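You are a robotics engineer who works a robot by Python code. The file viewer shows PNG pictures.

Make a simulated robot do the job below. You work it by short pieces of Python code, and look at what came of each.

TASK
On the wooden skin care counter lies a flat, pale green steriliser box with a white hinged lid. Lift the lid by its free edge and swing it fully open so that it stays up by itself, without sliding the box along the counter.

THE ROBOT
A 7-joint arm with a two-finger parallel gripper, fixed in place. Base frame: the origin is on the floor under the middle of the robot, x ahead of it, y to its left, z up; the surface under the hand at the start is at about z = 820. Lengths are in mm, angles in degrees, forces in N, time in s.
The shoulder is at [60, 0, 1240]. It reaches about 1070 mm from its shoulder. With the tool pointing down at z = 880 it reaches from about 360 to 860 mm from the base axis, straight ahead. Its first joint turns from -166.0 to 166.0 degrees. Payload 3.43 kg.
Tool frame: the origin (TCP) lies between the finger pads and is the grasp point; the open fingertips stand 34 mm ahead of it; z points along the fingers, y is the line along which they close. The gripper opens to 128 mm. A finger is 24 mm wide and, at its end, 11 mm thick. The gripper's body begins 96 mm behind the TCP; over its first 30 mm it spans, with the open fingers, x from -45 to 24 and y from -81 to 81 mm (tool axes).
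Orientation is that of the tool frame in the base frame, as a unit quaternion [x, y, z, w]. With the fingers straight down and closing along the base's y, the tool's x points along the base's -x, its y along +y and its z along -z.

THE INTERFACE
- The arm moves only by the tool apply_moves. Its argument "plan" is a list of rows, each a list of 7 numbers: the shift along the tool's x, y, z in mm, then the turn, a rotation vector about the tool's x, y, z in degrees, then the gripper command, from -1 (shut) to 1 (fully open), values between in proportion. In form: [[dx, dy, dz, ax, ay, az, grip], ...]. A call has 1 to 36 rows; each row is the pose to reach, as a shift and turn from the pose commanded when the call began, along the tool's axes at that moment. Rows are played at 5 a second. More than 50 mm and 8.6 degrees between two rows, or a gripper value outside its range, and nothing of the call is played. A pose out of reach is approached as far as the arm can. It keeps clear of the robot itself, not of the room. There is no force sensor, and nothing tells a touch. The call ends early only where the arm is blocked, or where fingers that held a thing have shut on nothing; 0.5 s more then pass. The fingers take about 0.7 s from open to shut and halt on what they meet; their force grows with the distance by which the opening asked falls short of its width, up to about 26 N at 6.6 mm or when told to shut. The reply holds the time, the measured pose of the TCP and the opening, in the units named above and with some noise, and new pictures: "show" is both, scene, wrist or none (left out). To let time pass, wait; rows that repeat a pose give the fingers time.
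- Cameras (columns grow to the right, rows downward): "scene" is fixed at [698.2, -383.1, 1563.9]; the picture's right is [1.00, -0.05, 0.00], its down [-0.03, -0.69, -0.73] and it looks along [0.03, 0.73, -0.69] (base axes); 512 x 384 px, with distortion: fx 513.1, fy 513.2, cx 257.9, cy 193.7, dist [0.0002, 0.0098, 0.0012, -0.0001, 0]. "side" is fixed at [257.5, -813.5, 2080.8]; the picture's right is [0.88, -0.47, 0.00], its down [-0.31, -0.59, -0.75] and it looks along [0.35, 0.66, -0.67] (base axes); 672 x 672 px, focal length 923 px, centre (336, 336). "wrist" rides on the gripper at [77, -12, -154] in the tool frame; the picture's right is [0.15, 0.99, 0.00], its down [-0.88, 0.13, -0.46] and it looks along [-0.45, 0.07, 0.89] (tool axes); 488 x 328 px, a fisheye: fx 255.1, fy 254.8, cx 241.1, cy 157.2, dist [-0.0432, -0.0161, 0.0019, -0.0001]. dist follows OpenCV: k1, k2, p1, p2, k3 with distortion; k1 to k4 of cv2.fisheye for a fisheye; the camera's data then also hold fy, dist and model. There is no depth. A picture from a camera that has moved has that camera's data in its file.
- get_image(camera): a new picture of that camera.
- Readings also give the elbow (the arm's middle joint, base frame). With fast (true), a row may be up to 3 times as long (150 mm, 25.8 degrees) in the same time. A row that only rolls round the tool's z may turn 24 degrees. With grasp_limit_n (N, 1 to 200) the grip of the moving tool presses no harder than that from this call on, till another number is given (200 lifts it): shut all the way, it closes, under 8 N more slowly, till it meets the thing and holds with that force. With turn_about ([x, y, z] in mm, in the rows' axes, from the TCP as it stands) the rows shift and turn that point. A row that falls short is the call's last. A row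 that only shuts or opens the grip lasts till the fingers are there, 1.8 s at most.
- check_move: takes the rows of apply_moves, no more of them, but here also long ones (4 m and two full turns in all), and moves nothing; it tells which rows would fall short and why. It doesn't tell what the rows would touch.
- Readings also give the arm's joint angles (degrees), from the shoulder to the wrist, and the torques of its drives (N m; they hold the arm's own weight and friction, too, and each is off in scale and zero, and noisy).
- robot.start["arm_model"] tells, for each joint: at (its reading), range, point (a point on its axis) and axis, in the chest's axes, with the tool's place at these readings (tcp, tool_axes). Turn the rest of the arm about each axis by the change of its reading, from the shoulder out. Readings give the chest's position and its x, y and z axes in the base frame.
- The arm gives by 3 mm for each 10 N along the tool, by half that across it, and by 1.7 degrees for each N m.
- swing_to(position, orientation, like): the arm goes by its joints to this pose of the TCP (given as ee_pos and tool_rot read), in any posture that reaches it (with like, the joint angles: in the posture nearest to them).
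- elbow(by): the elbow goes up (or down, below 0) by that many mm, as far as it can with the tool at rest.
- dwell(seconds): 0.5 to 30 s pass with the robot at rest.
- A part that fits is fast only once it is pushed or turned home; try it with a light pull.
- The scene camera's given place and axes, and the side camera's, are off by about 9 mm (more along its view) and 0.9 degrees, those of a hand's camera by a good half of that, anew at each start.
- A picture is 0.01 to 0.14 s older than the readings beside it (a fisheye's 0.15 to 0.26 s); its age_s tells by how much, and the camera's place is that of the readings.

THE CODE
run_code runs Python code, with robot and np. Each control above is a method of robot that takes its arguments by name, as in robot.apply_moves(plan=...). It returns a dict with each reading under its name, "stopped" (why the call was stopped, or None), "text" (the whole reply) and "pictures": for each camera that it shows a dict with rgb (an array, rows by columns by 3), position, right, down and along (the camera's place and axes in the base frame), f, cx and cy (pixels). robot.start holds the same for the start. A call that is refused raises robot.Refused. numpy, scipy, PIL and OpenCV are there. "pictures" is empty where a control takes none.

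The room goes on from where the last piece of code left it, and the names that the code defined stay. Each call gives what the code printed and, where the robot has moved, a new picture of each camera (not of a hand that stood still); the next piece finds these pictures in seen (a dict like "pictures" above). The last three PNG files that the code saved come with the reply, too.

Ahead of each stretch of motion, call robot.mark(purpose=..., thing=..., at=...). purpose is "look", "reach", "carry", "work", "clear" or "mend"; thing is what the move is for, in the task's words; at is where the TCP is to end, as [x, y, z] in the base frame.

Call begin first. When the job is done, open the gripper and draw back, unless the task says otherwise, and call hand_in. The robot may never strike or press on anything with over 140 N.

Request:
begin()

```text
The code runs in /workdir/runs/start0.
time: 0.0
ee_pos: [534.9, 151.7, 1163.0]
tool_rot: [0.0, 1.0, 0.001, 0.0]
finger_gap: 127.9
joint angles: [34.5, 99.3, -72.7, 111.6, -74.6, 102.4, -99.8]
joint torques: [0.35, 26.79, 11.89, -4.56, -0.11, -0.07, 0.27]
elbow: [436.0, -209.5, 1320.9]
chest position: [59.7, 0.2, 1240.4]
chest axes: [[1.0, 0.0004, 0.0001], [-0.0004, 1.0, 0.0], [-0.0001, 0.0, 1.0]]
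at 0 s; pictures: scene, wrist, side
```

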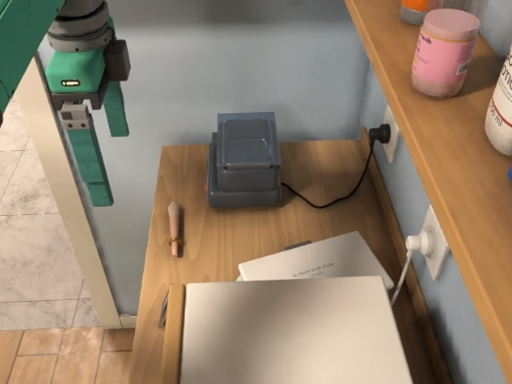

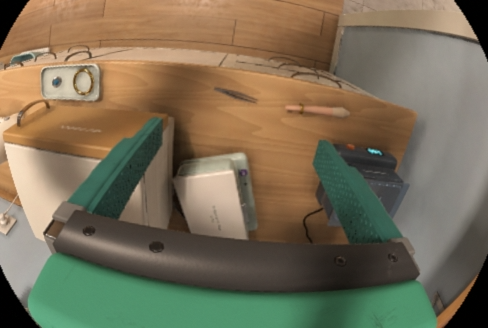

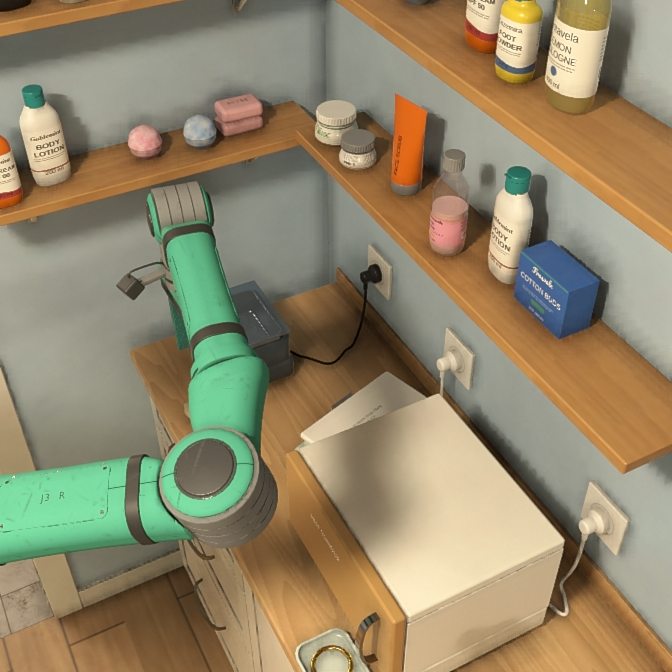

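```python
from PIL import Image
import cv2
s=robot.start
print(s.keys())
print(s['text'])
print(s['arm_model'])
for k,p in s['pictures'].items():
    print(k,{a:b for a,b in p.items() if a!='rgb'})
def crop(p,box,sc,name):
    im=Image.fromarray(p['rgb'] if isinstance(p,dict) else p).crop(box)
    im=im.resize((int(im.width*sc),int(im.height*sc)),Image.BICUBIC); im.save(name)
P=s['pictures']
crop(P['wrist'],(150,130,290,260),7,'w.png')
crop(P['scene'],(220,210,420,310),5,'s.png')
crop(P['side'],(280,350,460,470),6,'d.png')
```

```text
dict_keys(['stopped', 'text', 'time', 'ee_pos', 'tool_rot', 'finger_gap', 'joint angles', 'joint torques', 'elbow', 'chest position', 'chest axes', 'pictures', 'arm_model'])
time: 0.0
ee_pos: [534.9, 151.7, 1163.0]
tool_rot: [0.0, 1.0, 0.001, 0.0]
finger_gap: 127.9
joint angles: [34.5, 99.3, -72.7, 111.6, -74.6, 102.4, -99.8]
joint torques: [0.35, 26.79, 11.89, -4.56, -0.11, -0.07, 0.27]
elbow: [436.0, -209.5, 1320.9]
chest position: [59.7, 0.2, 1240.4]
chest axes: [[1.0, 0.0004, 0.0001], [-0.0004, 1.0, 0.0], [-0.0001, 0.0, 1.0]]
{'at': [34.45, 99.28, -72.69, 111.59, -74.65, 102.35, -99.76], 'range': [[-164.0, 164.0], [-84.0, 124.0], [-147.0, 147.0], [2.0, 147.0], [-164.0, 164.0], [-115.0, 115.0], [-172.0, 172.0]], 'point': [[0.1, 0.0, 100.2], [0.1, 0.0, 0.2], [106.2, -72.8, 21.2], [374.0, -209.6, 82.2], [432.7, -99.8, 119.0], [476.2, 152.5, 175.0], [476.1, 152.5, 105.0]], 'axis': [[-0.0001, 0.0, -1.0], [-0.5658, -0.8246, 0.0], [0.8138, -0.5583, 0.1613], [-0.2953, -0.1583, 0.9422], [0.166, 0.9627, 0.2137], [-0.9855, 0.1698, 0.0006], [-0.0007, -0.0001, -1.0]], 'slides': [False, False, False, False, False, False, False], 'tcp': [476.0, 152.5, -76.0], 'tool_axes': [[-1.0, 0.0002, 0.0007], [0.0002, 1.0, -0.0001], [-0.0007, -0.0001, -1.0]]}
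scene {'position': array([ 698.2, -383.1, 1563.9]), 'right': array([ 0.9989, -0.0476,  0.    ]), 'down': array([-0.0327, -0.6853, -0.7276]), 'along': array([ 0.0347,  0.7267, -0.686 ]), 'f': 513.1, 'cx': 257.9, 'cy': 193.7, 'fy': 513.2, 'dist': array([ 0.0002,  0.0098,  0.0012, -0.0001,  0.    ]), 'model': 'radial', 'age_s': 0.059}
wrist {'position': array([ 457.1,  140.9, 1316.6]), 'right': array([-1.477e-01,  9.890e-01, -3.000e-04]), 'down': array([0.8812, 0.1317, 0.4541]), 'along': array([ 0.4491,  0.0668, -0.891 ]), 'f': 255.1, 'cx': 241.1, 'cy': 157.2, 'fy': 254.8, 'dist': array([-0.0432, -0.0161,  0.0019, -0.0001]), 'model': 'fisheye', 'age_s': 0.211}
side {'position': array([ 257.5, -813.5, 2080.8]), 'right': array([ 0.8821, -0.471 ,  0.    ]), 'down': array([-0.3134, -0.587 , -0.7465]), 'along': array([ 0.3516,  0.6585, -0.6654]), 'f': 923.2, 'cx': 336.0, 'cy': 336.0, 'age_s': 0.097}
at 0 s; pictures: w.png, s.png, d.png
```

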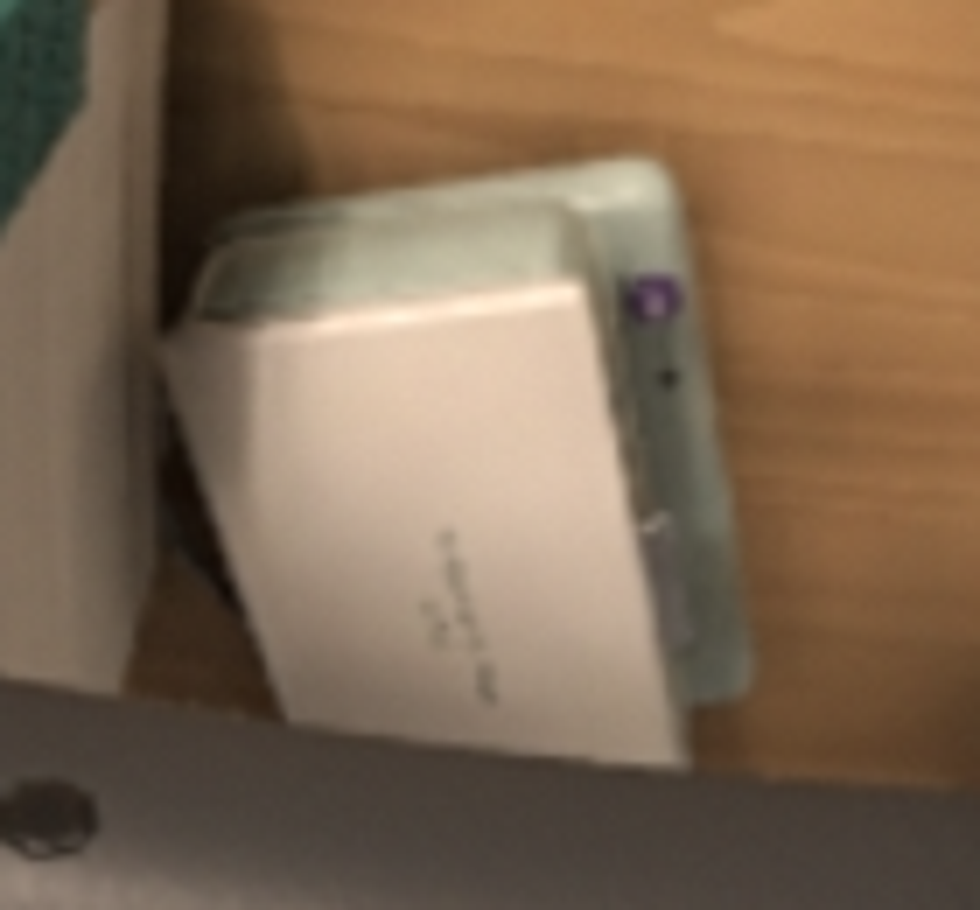

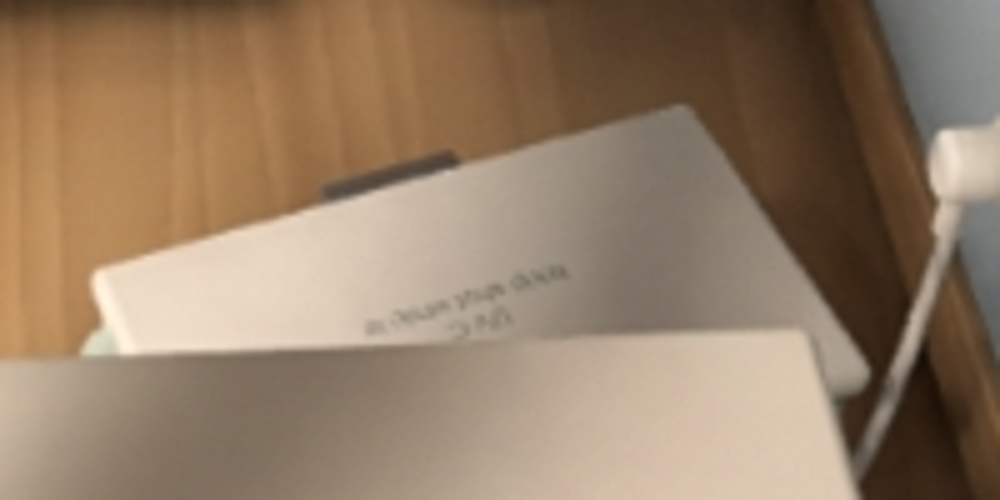

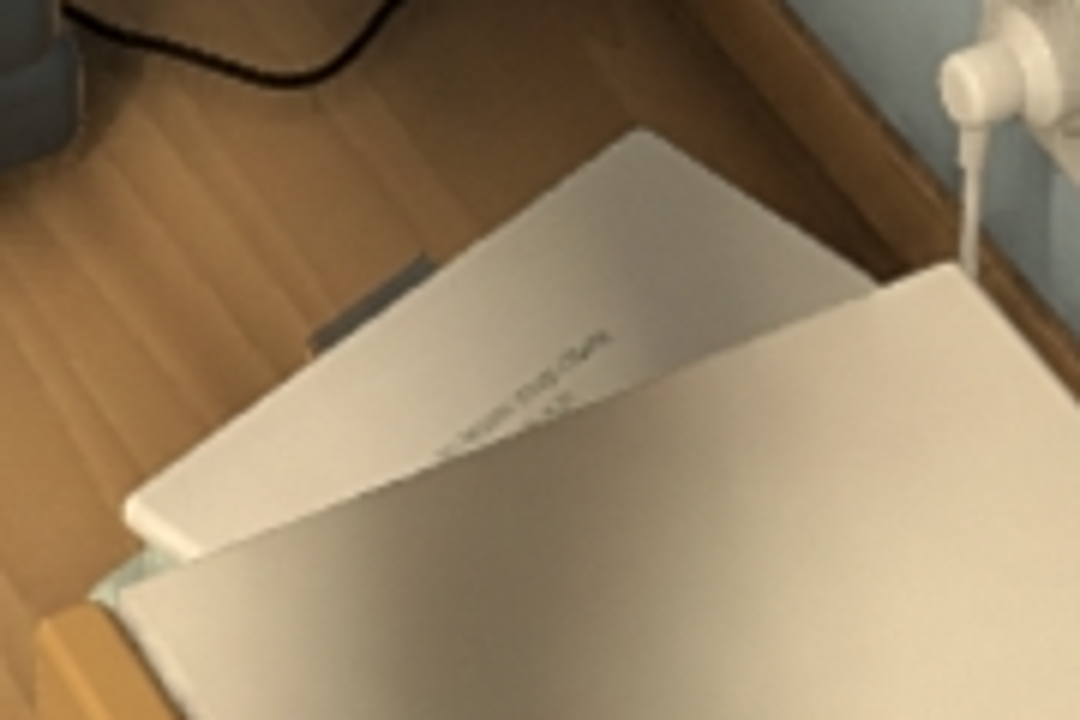

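```python
from scipy.spatial.transform import Rotation as R
def ray(p,u,v):
    K=np.array([[p['f'],0,p['cx']],[0,p.get('fy',p['f']),p['cy']],[0,0,1.]])
    pt=np.array([[[u,v]]],float)
    if p.get('model')=='fisheye': n=cv2.fisheye.undistortPoints(pt,K,np.array(p['dist'],float))[0,0]
    elif 'dist' in p: n=cv2.undistortPoints(pt,K,np.array(p['dist'],float))[0,0]
    else: n=np.array([(u-p['cx'])/p['f'],(v-p['cy'])/p['f']])
    d=n[0]*np.array(p['right'])+n[1]*np.array(p['down'])+np.array(p['along'])
    return np.array(p['position'],float),d/np.linalg.norm(d)
def proj(p,X):
    X=np.atleast_2d(np.array(X,float))
    K=np.array([[p['f'],0,p['cx']],[0,p.get('fy',p['f']),p['cy']],[0,0,1.]])
    C=(X-p['position'])@np.array([p['right'],p['down'],p['along']]).T
    if p.get('model')=='fisheye': return cv2.fisheye.projectPoints(C[None],np.zeros(3),np.zeros(3),K,np.array(p['dist'],float))[0].reshape(-1,2)
    return cv2.projectPoints(C,np.zeros(3),np.zeros(3),K,np.array(p.get('dist',np.zeros(5)),float))[0].reshape(-1,2)
def tri(*rs):
    A=np.zeros((3,3));b=np.zeros(3)
    for o,d in rs:
        M=np.eye(3)-np.outer(d,d);A+=M;b+=M@o
    X=np.linalg.solve(A,b)
    return X.round(1),[round(float(np.linalg.norm(np.cross(X-o,d))),1) for o,d in rs]
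def onz(r,z):
    o,d=r;return (o+d*(z-o[2])/d[2]).round(1)
W=lambda x,y:ray(P['wrist'],150+x/7-.5,130+y/7-.5)
S=lambda x,y:ray(P['scene'],220+x/5-.5,210+y/5-.5)
D=lambda x,y:ray(P['side'],280+x/6-.5,350+y/6-.5)
print('near free corner',tri(W(580,288),S(95,272),D(128,497)))
print('far free corner',tri(S(686,103),D(641,125)))
print('tab near',tri(W(668,515),S(322,187),D(311,334)))
print('tab far',tri(W(695,640),S(455,150),D(424,254)))
for z in (870,880,890,900,910):
    print(z,onz(W(580,288),z),onz(W(160,345),z),onz(S(95,272),z),onz(S(686,103),z),onz(S(870,375),z),onz(D(128,497),z),onz(D(641,125),z))
print('cab far corner',tri(S(806,330),D(955,263)))
print('cab near corner',tri(ray(P['scene'],186,284),D(120,592)))
print('base corners',onz(W(670,155),825),onz(W(755,695),825),onz(W(215,220),825))
crop(P['wrist'],(0,0,488,328),2.5,'w.png')
crop(P['scene'],(0,0,512,384),2.5,'s.png')
crop(P['side'],(0,0,672,672),1.8,'d.png')
```

```text
near free corner (array([698.7, 156.9, 903.3]), [3.9, 8.4, 10.1])
far free corner (array([883.1, 169.4, 960.2]), [3.7, 3.7])
tab near (array([776.9, 194.2, 896.9]), [4.0, 7.7, 10.8])
tab far (array([824.9, 210.5, 894.7]), [2.9, 7.6, 9.4])
870 [715.  161.4 870. ] [754.6  37.8 870. ] [691.6 177.7 870. ] [909.6 246.3 870. ] [947.6 122.1 870. ] [722.2 188.6 870. ] [935.3 253.8 870. ]
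880 [709.3 160.9 880. ] [748.   40.1 880. ] [691.6 169.6 880. ] [906.6 237.2 880. ] [944.  114.8 880. ] [718.4 180.3 880. ] [929.7 245.  880. ]
890 [703.5 160.5 890. ] [741.3  42.4 890. ] [691.7 161.5 890. ] [903.5 228.1 890. ] [940.4 107.5 890. ] [714.6 172.1 890. ] [924.1 236.1 890. ]
900 [697.7 160.  900. ] [734.7  44.7 900. ] [691.8 153.5 900. ] [900.5 219.1 900. ] [936.8 100.2 900. ] [710.7 163.8 900. ] [918.5 227.3 900. ]
910 [691.9 159.6 910. ] [728.  47. 910.] [691.9 145.4 910. ] [897.4 210.  910. ] [933.2  92.9 910. ] [706.9 155.5 910. ] [912.9 218.5 910. ]
cab far corner (array([ 858.1,  -20. , 1086.5]), [1.8, 1.8])
cab near corner (array([ 630.2,   -6.2, 1068.4]), [3.0, 3.0])
base corners [690.4 184.5 825. ] [907.1 251.  825. ] [734.2  45.  825. ]
at 0 s; pictures: w.png, s.png, d.png
```

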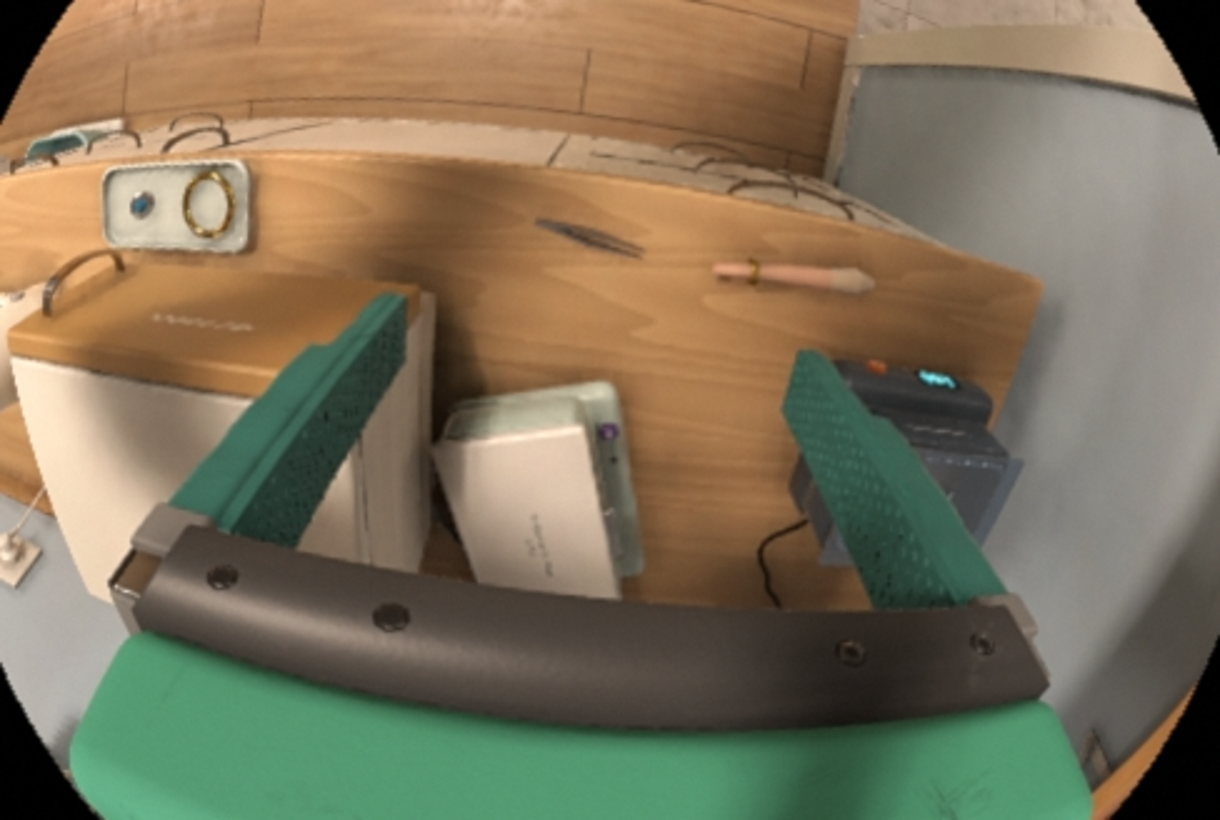

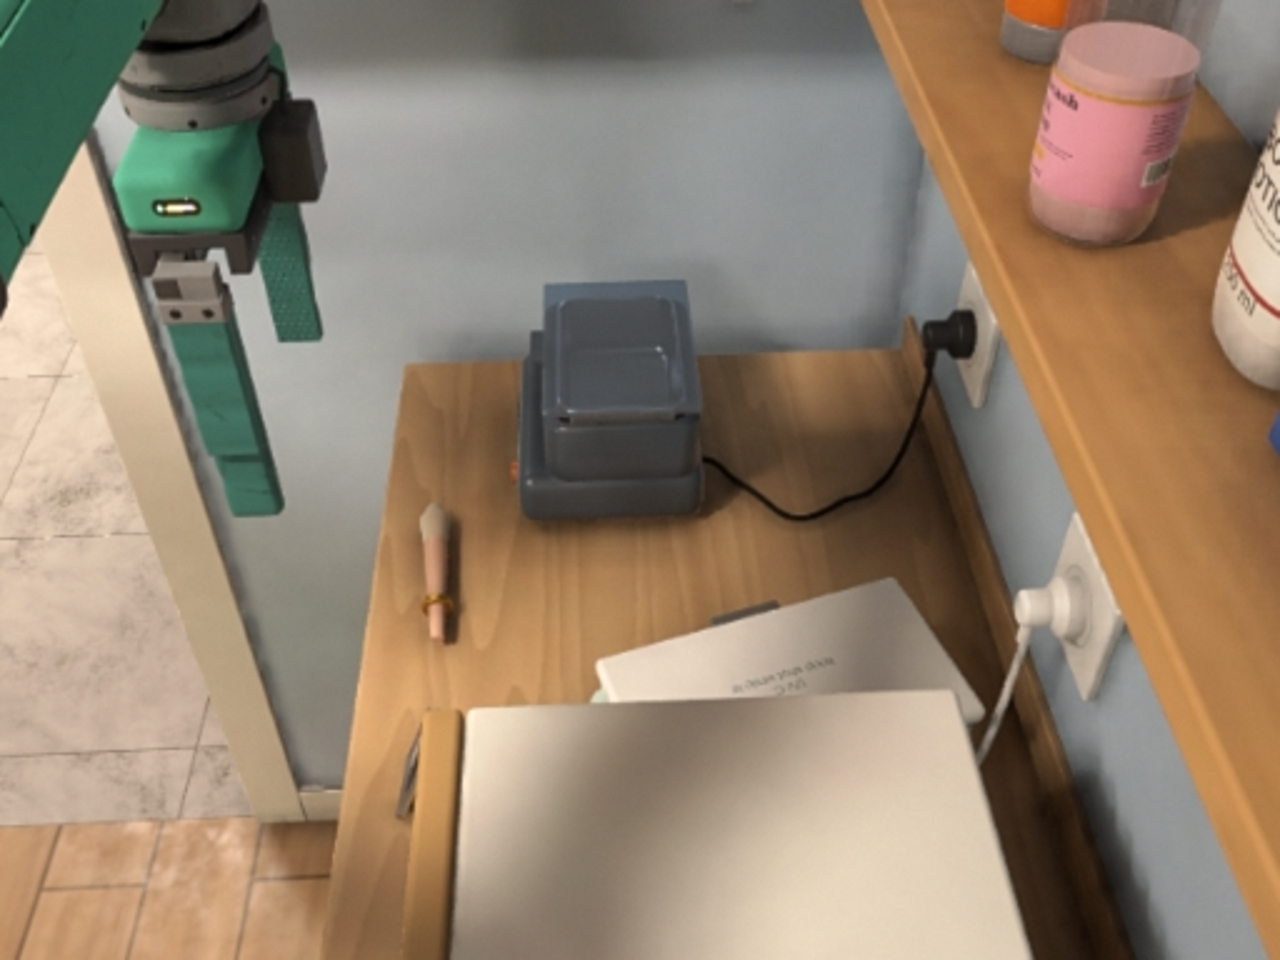

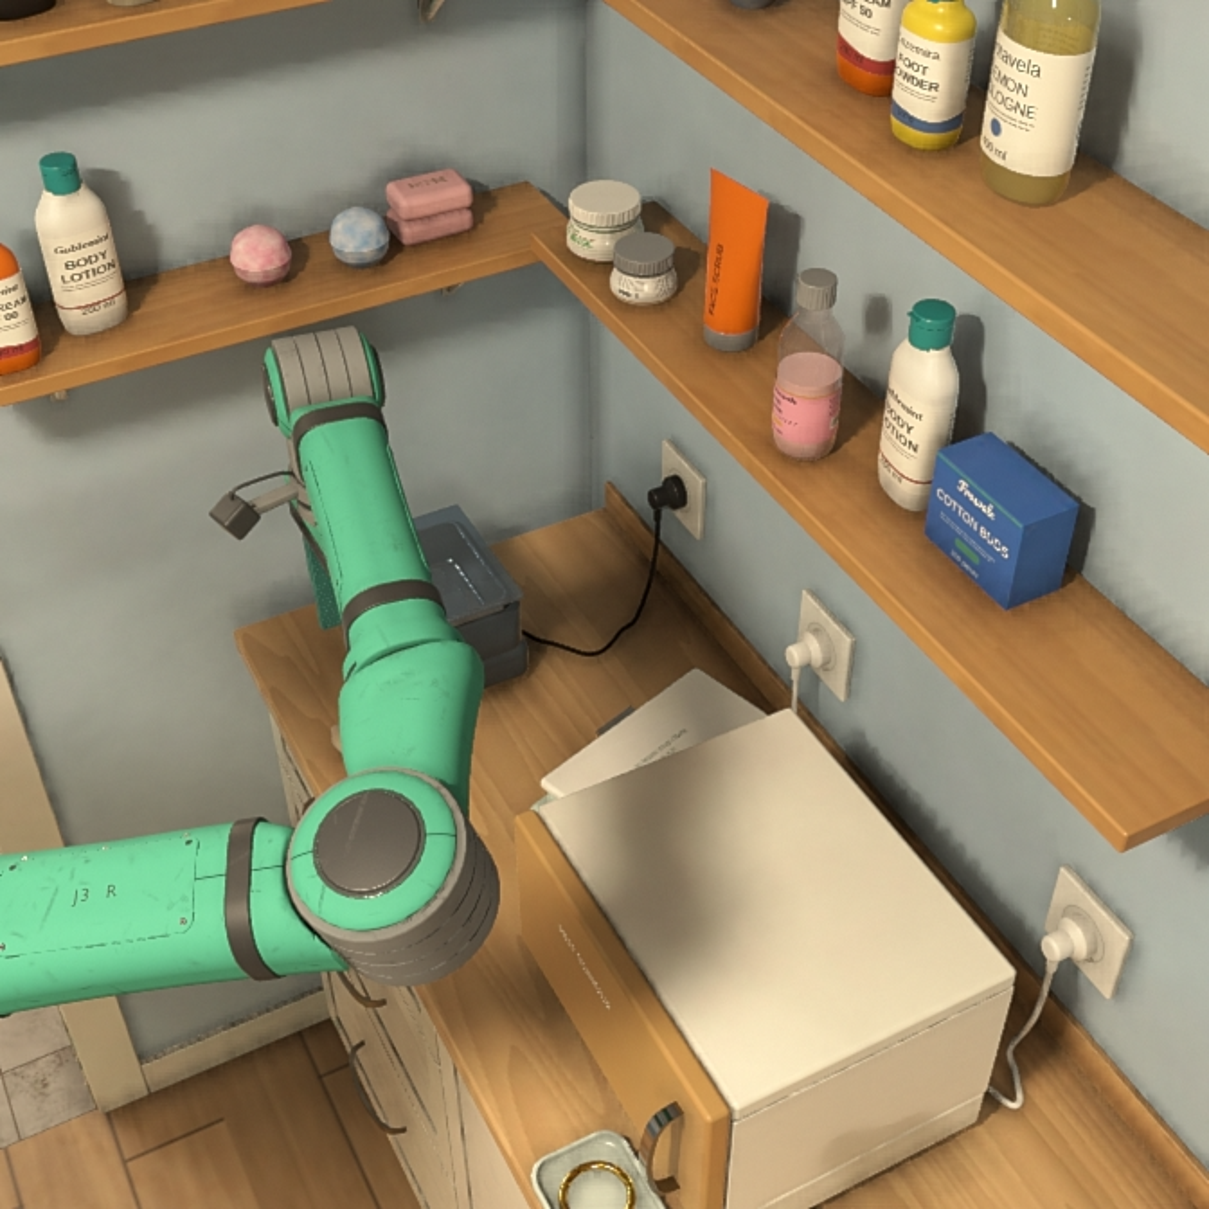

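```python
def avg(cam,n=6):
    ims=[];pos=[]
    for i in range(n):
        r=robot.get_image(camera=cam);p=r['pictures'][cam];ims.append(p['rgb'].astype(float));pos.append([p[k] for k in('position','right','down','along')])
    p=dict(p);p['rgb']=np.clip(np.mean(ims,0),0,255).astype(np.uint8);p['flt']=np.mean(ims,0)
    m=np.mean(pos,0)
    for k,v in zip(('position','right','down','along'),m):p[k]=v
    return p
P0={c:avg(c) for c in('wrist','scene','side')}
print(robot.get_image(camera='wrist')['text'])
from PIL import ImageDraw
def gcrop(p,box,sc,name,step=10,gamma=1.0,pts=None,lines=None):
    a=p['rgb'].astype(float)/255
    im=Image.fromarray((a**gamma*255).astype(np.uint8)).crop(box)
    im=im.resize((int(im.width*sc),int(im.height*sc)),Image.BICUBIC)
    d=ImageDraw.Draw(im)
    f=lambda q:((q[0]+.5-box[0])*sc,(q[1]+.5-box[1])*sc)
    if step:
        for x in range((box[0]//step+1)*step,box[2],step):
            X=f((x,0))[0];d.line([(X,0),(X,8)],fill='yellow');d.text((X+2,8),str(x),fill='yellow')
        for y in range((box[1]//step+1)*step,box[3],step):
            Y=f((0,y))[1];d.line([(0,Y),(8,Y)],fill='yellow');d.text((10,Y-5),str(y),fill='yellow')
    if pts is not None:
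        for q in proj(p,pts):
            X,Y=f(q);d.ellipse([X-2,Y-2,X+2,Y+2],outline='red')
    if lines is not None:
        for L in lines:
            col='red'
            if len(L)==3: col=L[2]
            q=proj(p,np.linspace(L[0],L[1],12));d.line([f(t) for t in q],fill=col)
    im.save(name)
gcrop(P0['wrist'],(160,140,280,250),9,'w.png',gamma=.7)
gcrop(P0['scene'],(60,100,420,340),3.5,'s.png',20)
gcrop(P0['side'],(110,230,490,500),3.3,'d.png',20)
```

```text
taken
at 0 s; pictures: w.png, s.png, d.png
```

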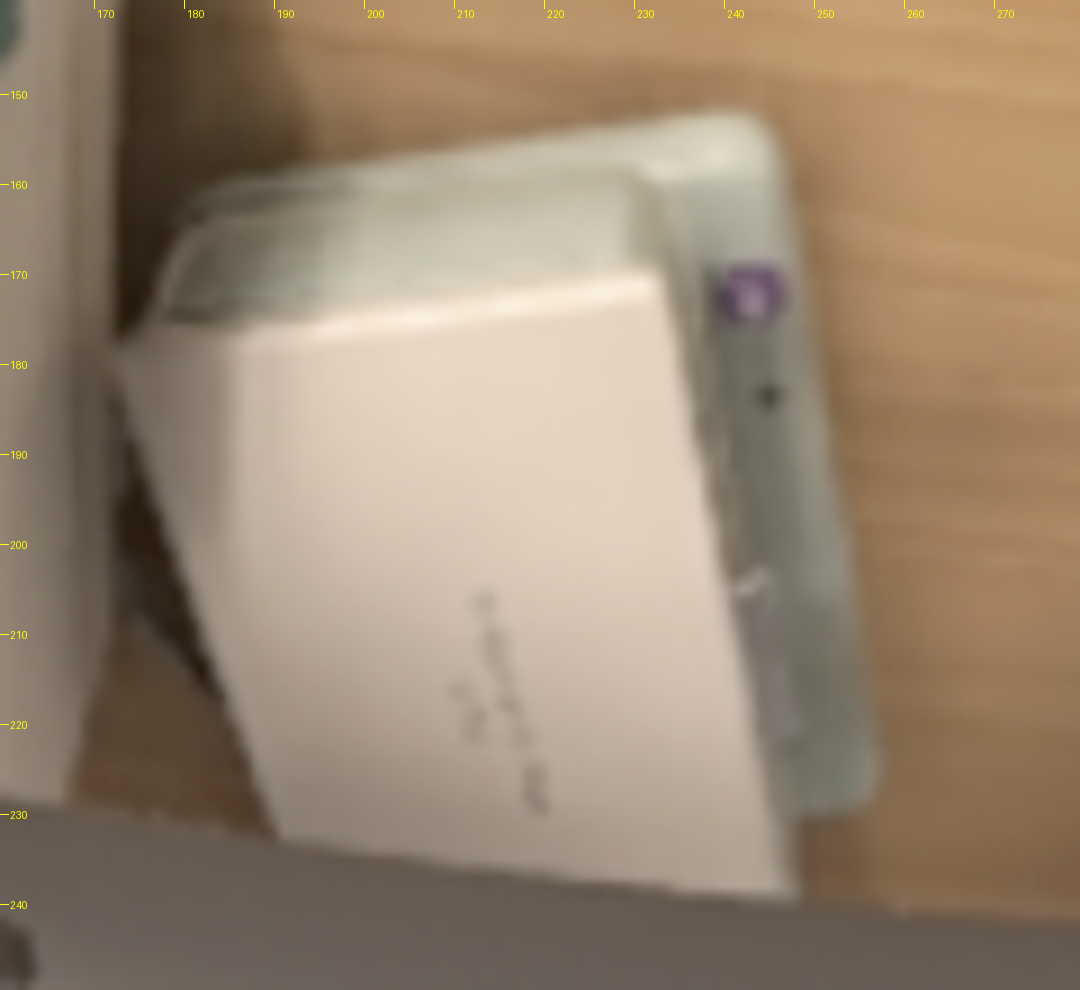

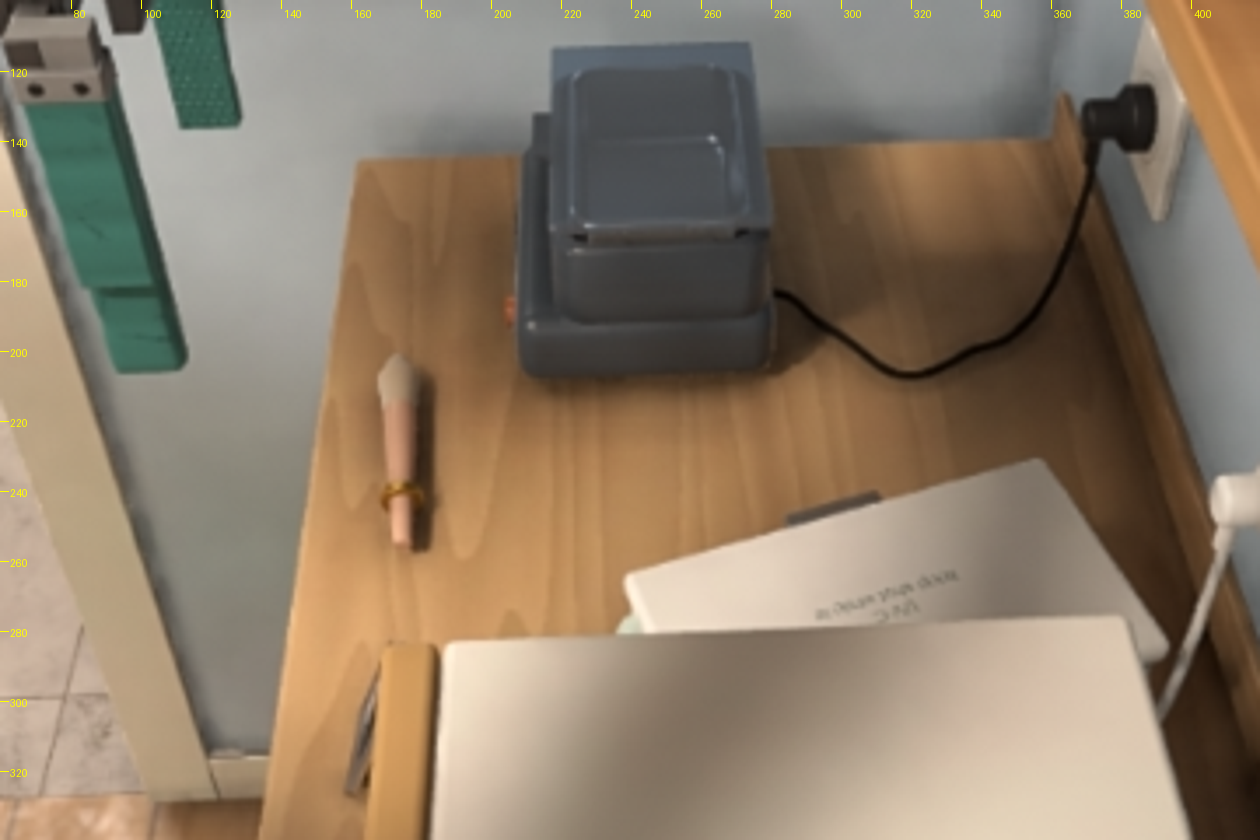

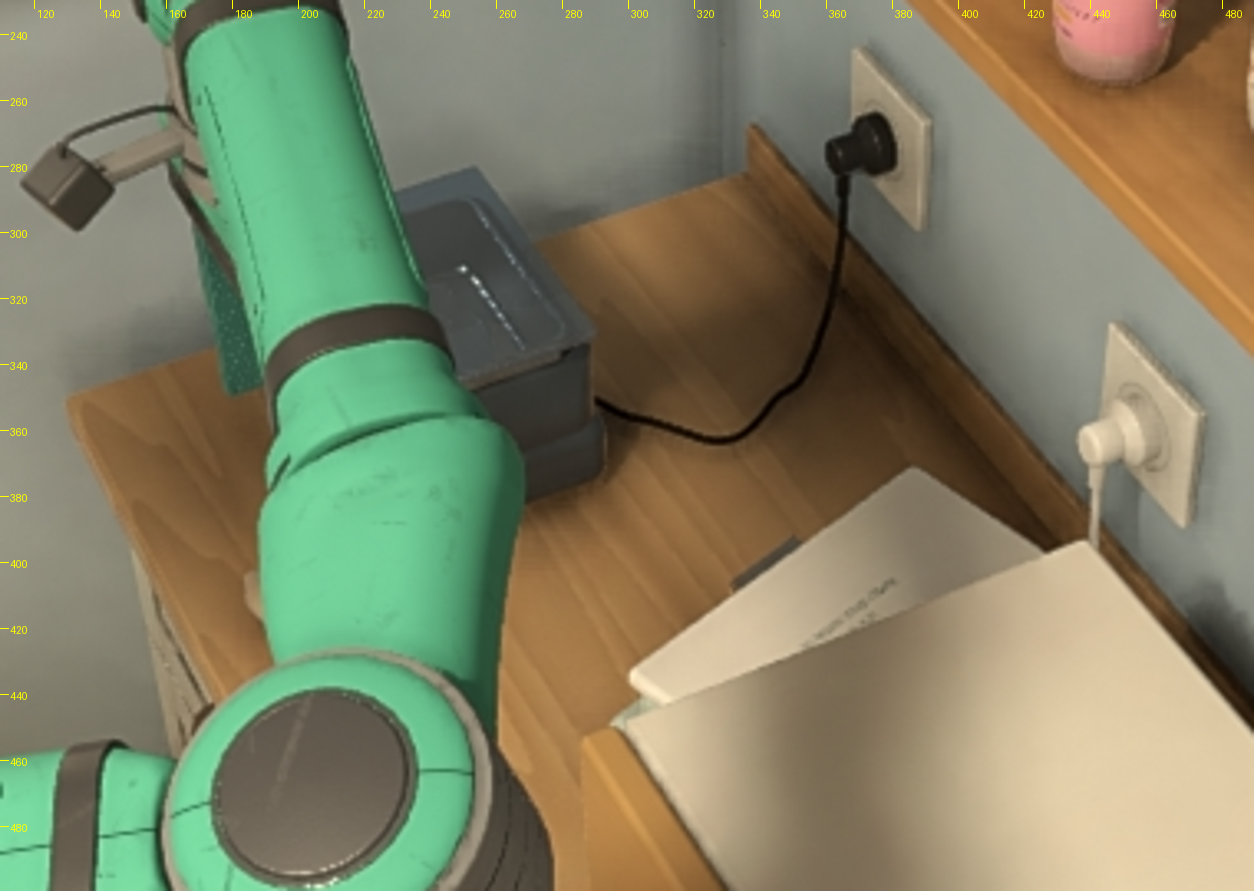

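```python
from scipy.optimize import least_squares
sc=lambda X,Y:('scene',60+X/3.5-.5,100+Y/3.5-.5)
sd=lambda X,Y:('side',110+X/3.3-.5,230+Y/3.3-.5)
wf=lambda X,Y:('wrist',X/2.5-.5,Y/2.5-.5)
wz=lambda X,Y:('wrist',160+X/9-.5,140+Y/9-.5)
sf=lambda X,Y:('scene',X/2.5-.5,Y/2.5-.5)
df=lambda X,Y:('side',X/1.8-.5,Y/1.8-.5)
F={
'cnt_fl':([sc(358,160),sd(66,400),wf(1043,280)],[None,None,820]),
'cnt_bl':([sc(1053,138),sd(750,172)],[None,None,820]),
'upst':([sc(1060,95),sd(749,126)],None),
'bplug':([sc(1088,118),sd(834,157)],None),
'wplug':([sc(1215,500),sd(1090,444)],None),
'app_fr':([sc(750,43),sd(476,168)],None),
'app_nr':([sc(772,228),sd(596,333)],None),
'app_fl':([sc(551,48),wf(1022,462)],None),
'br_end':([sc(402,543),wf(713,269)],[None,None,827]),
'br_tip':([sc(397,354),wf(875,283)],[None,None,832]),
'tweez':([sc(350,795),wf(537,220)],[None,None,822]),
'lid_nf':([sc(626,577),sd(631,673),wz(660,285)],None),
'lid_ff':([sc(1041,457),sd(914,466)],None),
'tab_n':([sc(786,514),sd(731,580),wz(768,572)],None),
'tab_f':([sc(878,491),sd(795,537),wz(802,735)],None),
'cab_n':([sc(445,645),sd(623,724)],None),
'cab_f':([sc(1125,617),sd(1087,541)],None),
'cab_nr':([df(735,1112),wf(14,360)],None),
'ring':([df(597,1190),wf(209,204)],[None,None,828]),
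'f1':([sc(118,372)],[522.9,76.7,1129]),'f2':([sc(182,369)],[546.9,76.7,1129]),
'f3':([sc(180,129),sd(230,395),wf(798,351)],[522.9,215.7,1129]),'f4':([sc(240,125),wf(781,410)],[546.9,215.7,1129]),
'pink':([sf(1092,200),df(805,440)],None),
'tube':([sf(1035,38),df(729,337)],None),
}
def adj(p,v):
    q=dict(p);r=R.from_rotvec(np.radians(v[3:]))
    q['position']=p['position']+v[:3]
    for k in('right','down','along'):q[k]=r.apply(p[k])
    return q
names=list(F);cams=['scene','side','wrist']
X0=[]
for k in names:
    o,pr=F[k]
    X0.append(tri(*[ray(P0[c],u,v) for c,u,v in o])[0] if len(o)>1 else np.array(pr,float))
def res(x):
    C={c:adj(P0[c],x[6*i:6*i+6]) for i,c in enumerate(cams)};X=x[18:].reshape(-1,3);r=[]
    for i,c in enumerate(cams):
        k=.55 if c=='wrist' else 1
        r+=list(x[6*i:6*i+3]/(6*k))+list(x[6*i+3:6*i+6]/(.55*k))
    for k,Xi in zip(names,X):
        o,pr=F[k]
        for c,u,v in o:r+=list((proj(C[c],Xi)[0]-[u,v])/.7)
        if pr:r+=[(Xi[j]-pr[j])/2. for j in range(3) if pr[j] is not None]
    G=dict(zip(names,X))
    for a,b in(('lid_nf','lid_ff'),('tab_n','tab_f'),('cab_n','cab_f'),('cab_n','cab_nr'),('app_fr','app_nr'),('app_fr','app_fl')):r.append(G[a][2]-G[b][2])
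    return np.array(r)
sol=least_squares(res,np.r_[np.zeros(18),np.ravel(X0)],loss='soft_l1')
print(sol.cost,sol.x[:18].reshape(3,6).round(2))
G=dict(zip(names,sol.x[18:].reshape(-1,3)))
CV={c:sol.x[6*i:6*i+6] for i,c in enumerate(cams)}
C0={c:adj(P0[c],CV[c]) for c in cams}
for k in names:print(k,G[k].round(1),[ (proj(C0[c],G[k])[0]-[u,v]).round(1).tolist() for c,u,v in F[k][0]])
zl=G['lid_nf'][2]
rr=lambda t:ray(C0[t[0]],t[1],t[2])
print('lid back near',onz(rr(wz(110,355)),zl),'far',onz(rr(sc(1170,650)),zl))
zs=G['pink'][2]
for z in (zs-10,zs):print('shelf',onz(rr(df(533,235)),z),onz(rr(df(1122,838)),z),onz(rr(sf(875,0)),z),onz(rr(sf(1275,860)),z))
```

```text
16.93196095989535 [[ 3.09  9.75 -1.62  0.08  0.1  -0.09]
 [ 0.91  0.85  4.57 -0.11  0.4   0.34]
 [-4.3  -1.45  0.81  0.27 -0.27 -0.25]]
cnt_fl [519.7 592.7 819.4] [[-0.7, 0.2], [0.0, -0.3], [-0.1, 0.5]]
cnt_bl [991.7 591.6 820.1] [[0.1, 0.2], [-0.1, -0.1]]
upst [992.  592.9 856.5] [[0.2, -0.3], [-0.1, 0.3]]
bplug [956.2 415.8 968.7] [[-0.1, 0.1], [0.0, -0.1]]
wplug [947.  123.8 984.3] [[-0.0, -0.2], [0.1, 0.2]]
app_fr [778.6 539.1 940.6] [[-0.2, 0.1], [0.1, -0.2]]
app_nr [777.8 368.3 940.4] [[-0.4, -1.2], [0.6, 0.4]]
app_fl [658.7 538.9 940.8] [[0.3, 0.3], [0.3, -0.2]]
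br_end [576.7 248.2 828.8] [[0.5, 0.3], [0.3, -0.5]]
br_tip [562.9 390.5 831.8] [[-0.2, 0.1], [0.0, 0.2]]
tweez [560.4 102.7 820.9] [[-0.0, -0.3], [-0.3, 0.0]]
lid_nf [694.9 160.  903.5] [[0.3, -0.2], [-0.1, -0.1], [-0.2, -0.4]]
lid_ff [902.1 224.7 903.5] [[-0.0, 0.2], [-0.0, -0.2]]
tab_n [772.4 196.3 900.3] [[-0.1, 0.4], [-0.1, 0.4], [0.6, 1.0]]
tab_f [818.9 210.  900.1] [[-0.1, -0.1], [-0.0, -0.2], [-0.2, 0.0]]
cab_n [ 629.8   26.6 1033.4] [[0.2, -0.0], [-0.2, 0.2]]
cab_f [ 878.4   26.4 1033.4] [[0.2, 0.2], [-0.3, -0.1]]
cab_nr [ 630.1 -291.8 1033.2] [[0.3, -0.4], [-0.3, -1.2]]
ring [ 565.3 -199.3  828.7] [[-0.3, 0.3], [0.2, 1.2]]
f1 [ 523.8   76.5 1128.5] [[-0.1, -0.1]]
f2 [ 546.1   76.4 1128.9] [[0.1, -0.0]]
f3 [ 523.6  215.7 1129. ] [[0.2, -0.5], [-0.0, 0.1], [-0.1, -0.2]]
f4 [ 546.7  216.1 1128.7] [[-0.2, 0.1], [0.0, 0.2]]
pink [ 903.3   74.7 1290. ] [[-0.5, 0.4], [0.7, -1.6]]
tube [ 924.   231.3 1288.5] [[0.4, -0.2], [-0.4, 0.5]]
lid back near [731.3  43.1 903.5] far [937.9 105.5 903.5]
shelf [ 858.3  486.5 1280. ] [ 855.2 -363.4 1280. ] [ 857.4  300.8 1280. ] [ 862.7 -214.8 1280. ]
shelf [ 850.8  470.3 1290. ] [ 847.8 -368.9 1290. ] [ 851.8  276.9 1290. ] [ 856.9 -220.4 1290. ]
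at 0 s; pictures: none, as the robot has not moved
```

```python
for q in[(436,297),(434,400),(430,530),(421,565)]:print(onz(rr(wf(*q)),825))
def boxl(lo,hi,col='red',T=None):
    import itertools
    c=np.array(list(itertools.product(*zip(lo,hi))),float)
    cc=c if T is None else np.array([T(x) for x in c])
    return [(cc[i],cc[j],col) for i in range(8) for j in range(i) if np.sum(c[i]!=c[j])==1]
a=np.radians(17.2);U=np.array([np.cos(a),np.sin(a),0]);N=np.array([-np.sin(a),np.cos(a),0]);Z=np.array([0,0,1.])
O=(G['lid_nf']+G['lid_ff'])/2*[1,1,0]
T=lambda x:O+x[0]*U+x[1]*N+x[2]*Z
L=boxl([630,-292,825],[878,26.5,1033])+boxl([-108.5,-122,897],[108.5,0,903.5],'blue',T)+boxl([-24,0,897],[24,12,900],'cyan',T)+boxl([640,368,820],[780,540,941],'yellow')
gcrop(C0['wrist'],(0,80,440,280),3,'w.png',20,.7,lines=L)
gcrop(C0['side'],(220,260,600,672),2.6,'d.png',20,lines=L)
gcrop(C0['scene'],(140,100,440,384),3.5,'s.png',20,lines=L)
for k in('tab_n','tab_f'):print((G[k]-O)@np.array([U,N,Z]).T)
```

```text
[633.7  26.3 825. ]
[731.5  27.7 825. ]
[885.2  23.1 825. ]
[938.2  11.6 825. ]
[-23.743924    11.56973656 900.28205866]
[ 24.78404321  10.86679156 900.08456964]
at 0 s; pictures: w.png, d.png, s.png
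```

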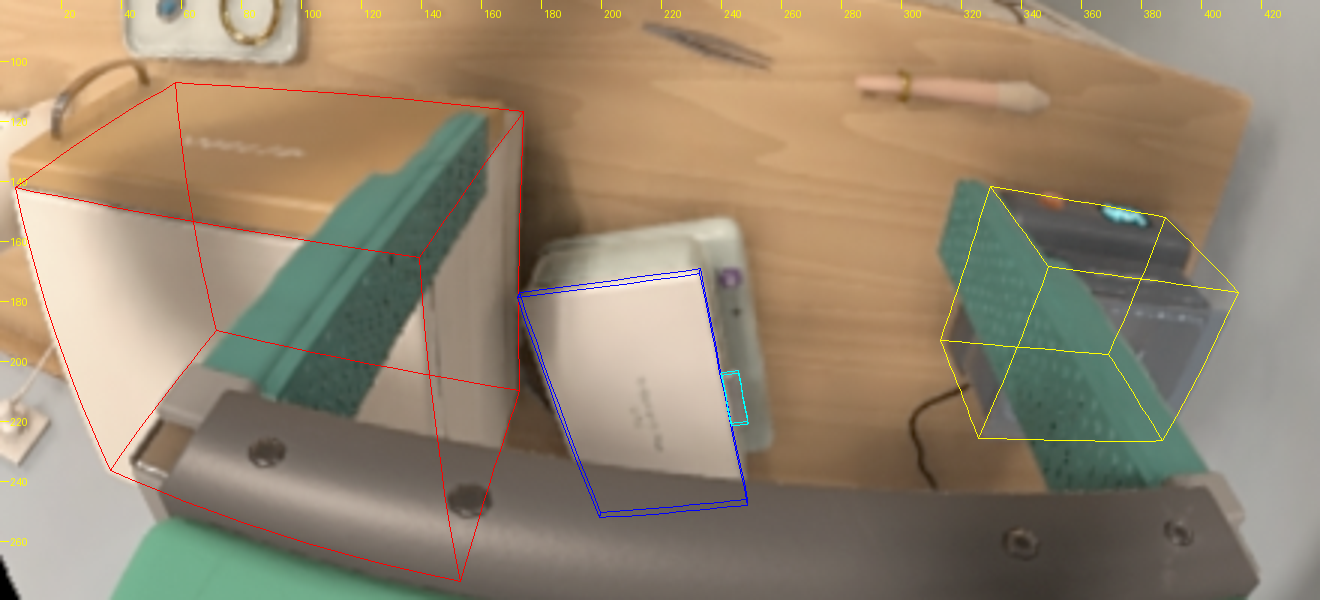

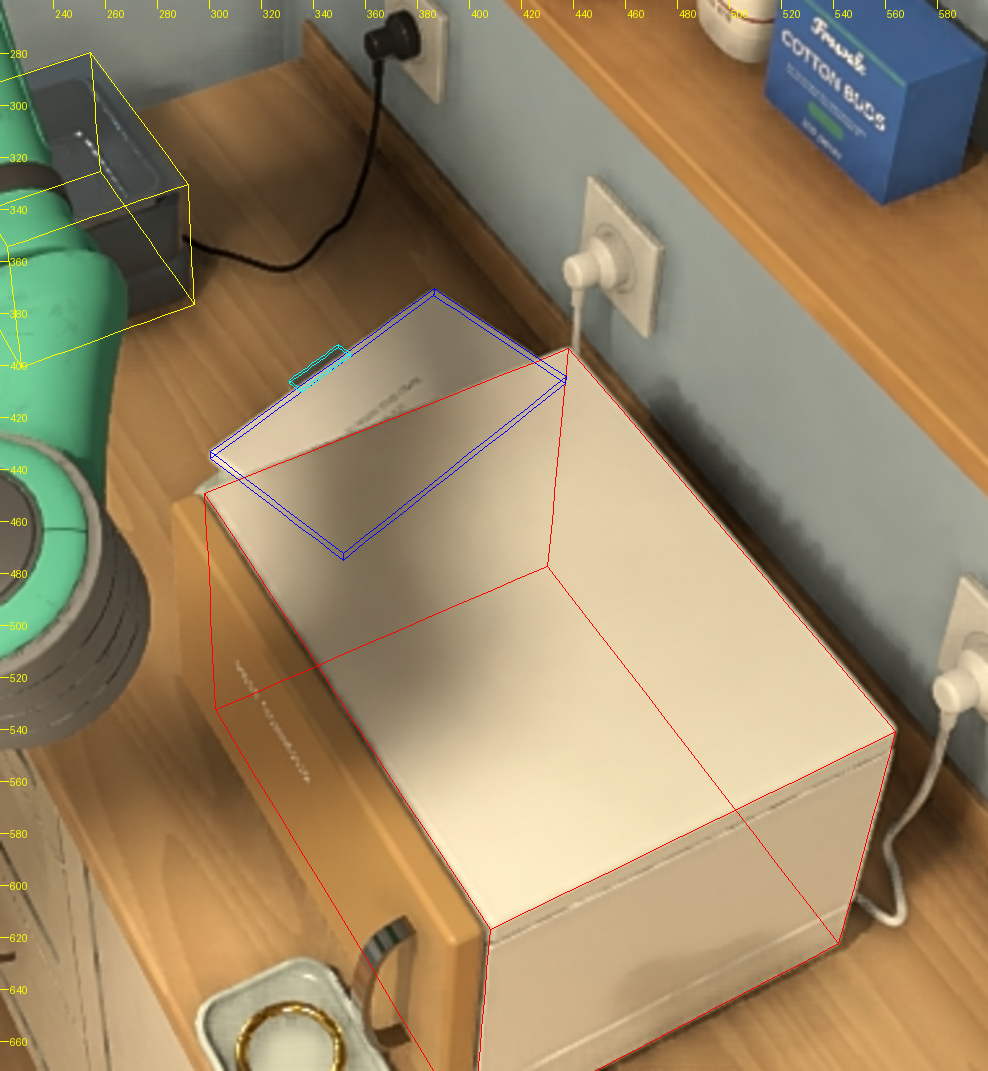

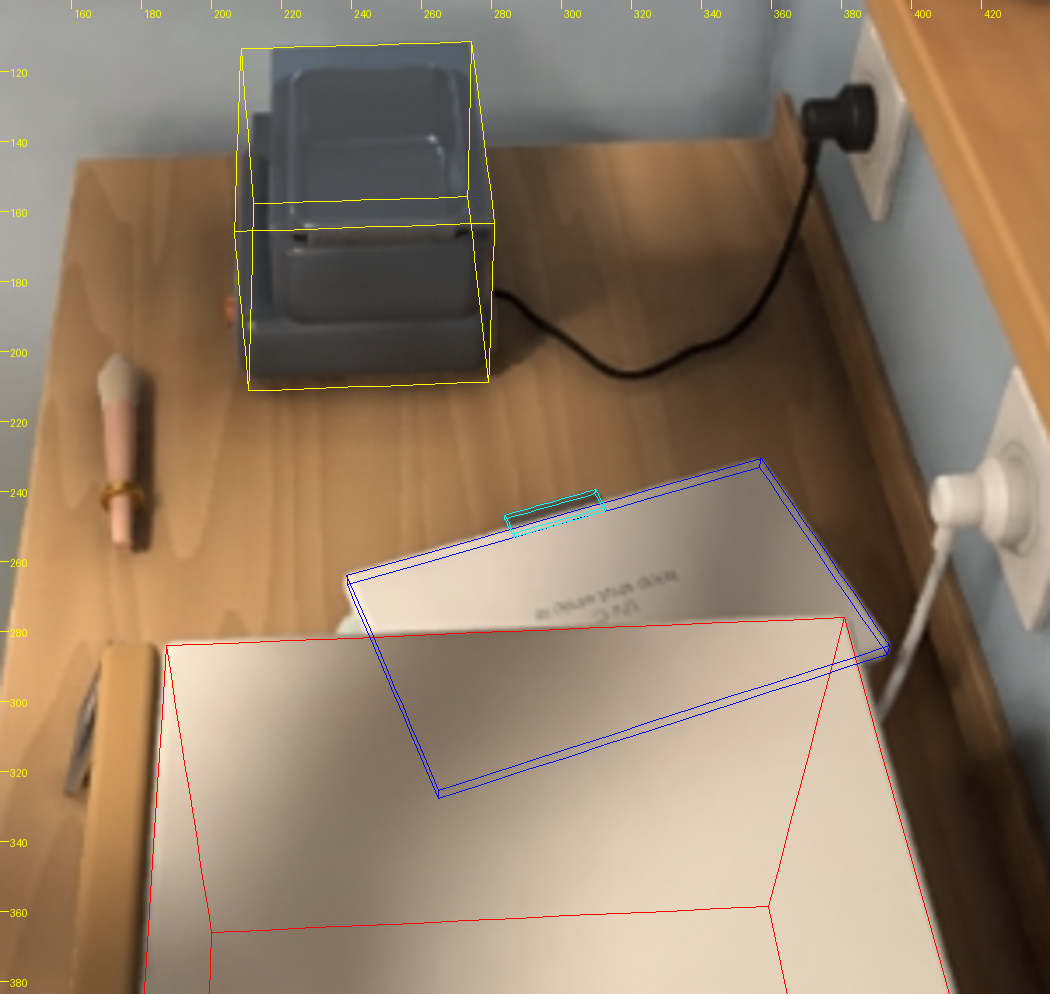

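```python
Pm={c:avg(c,16) for c in cams}
def sharp(p,box,scl,name,amt=1.5,sig=1.2,lo=None,hi=None):
    a=p.get('flt',p['rgb']).astype(np.float32)
    a=a+amt*(a-cv2.GaussianBlur(a,(0,0),sig))
    a=a[box[1]:box[3],box[0]:box[2]]
    lo=np.percentile(a,.5) if lo is None else lo;hi=np.percentile(a,99.8) if hi is None else hi
    a=np.clip((a-lo)/(hi-lo),0,1)**.75
    a=cv2.resize(a,None,fx=scl,fy=scl,interpolation=cv2.INTER_LANCZOS4)
    Image.fromarray((np.clip(a,0,1)*255).astype(np.uint8)).save(name)
sharp(Pm['wrist'],(160,140,280,250),9,'w.png')
sharp(Pm['scene'],(225,220,405,305),7,'s.png',1.0)
sharp(Pm['side'],(285,360,435,465),8,'d.png',.7)
```

```text
at 0 s; pictures: w.png, s.png, d.png
```

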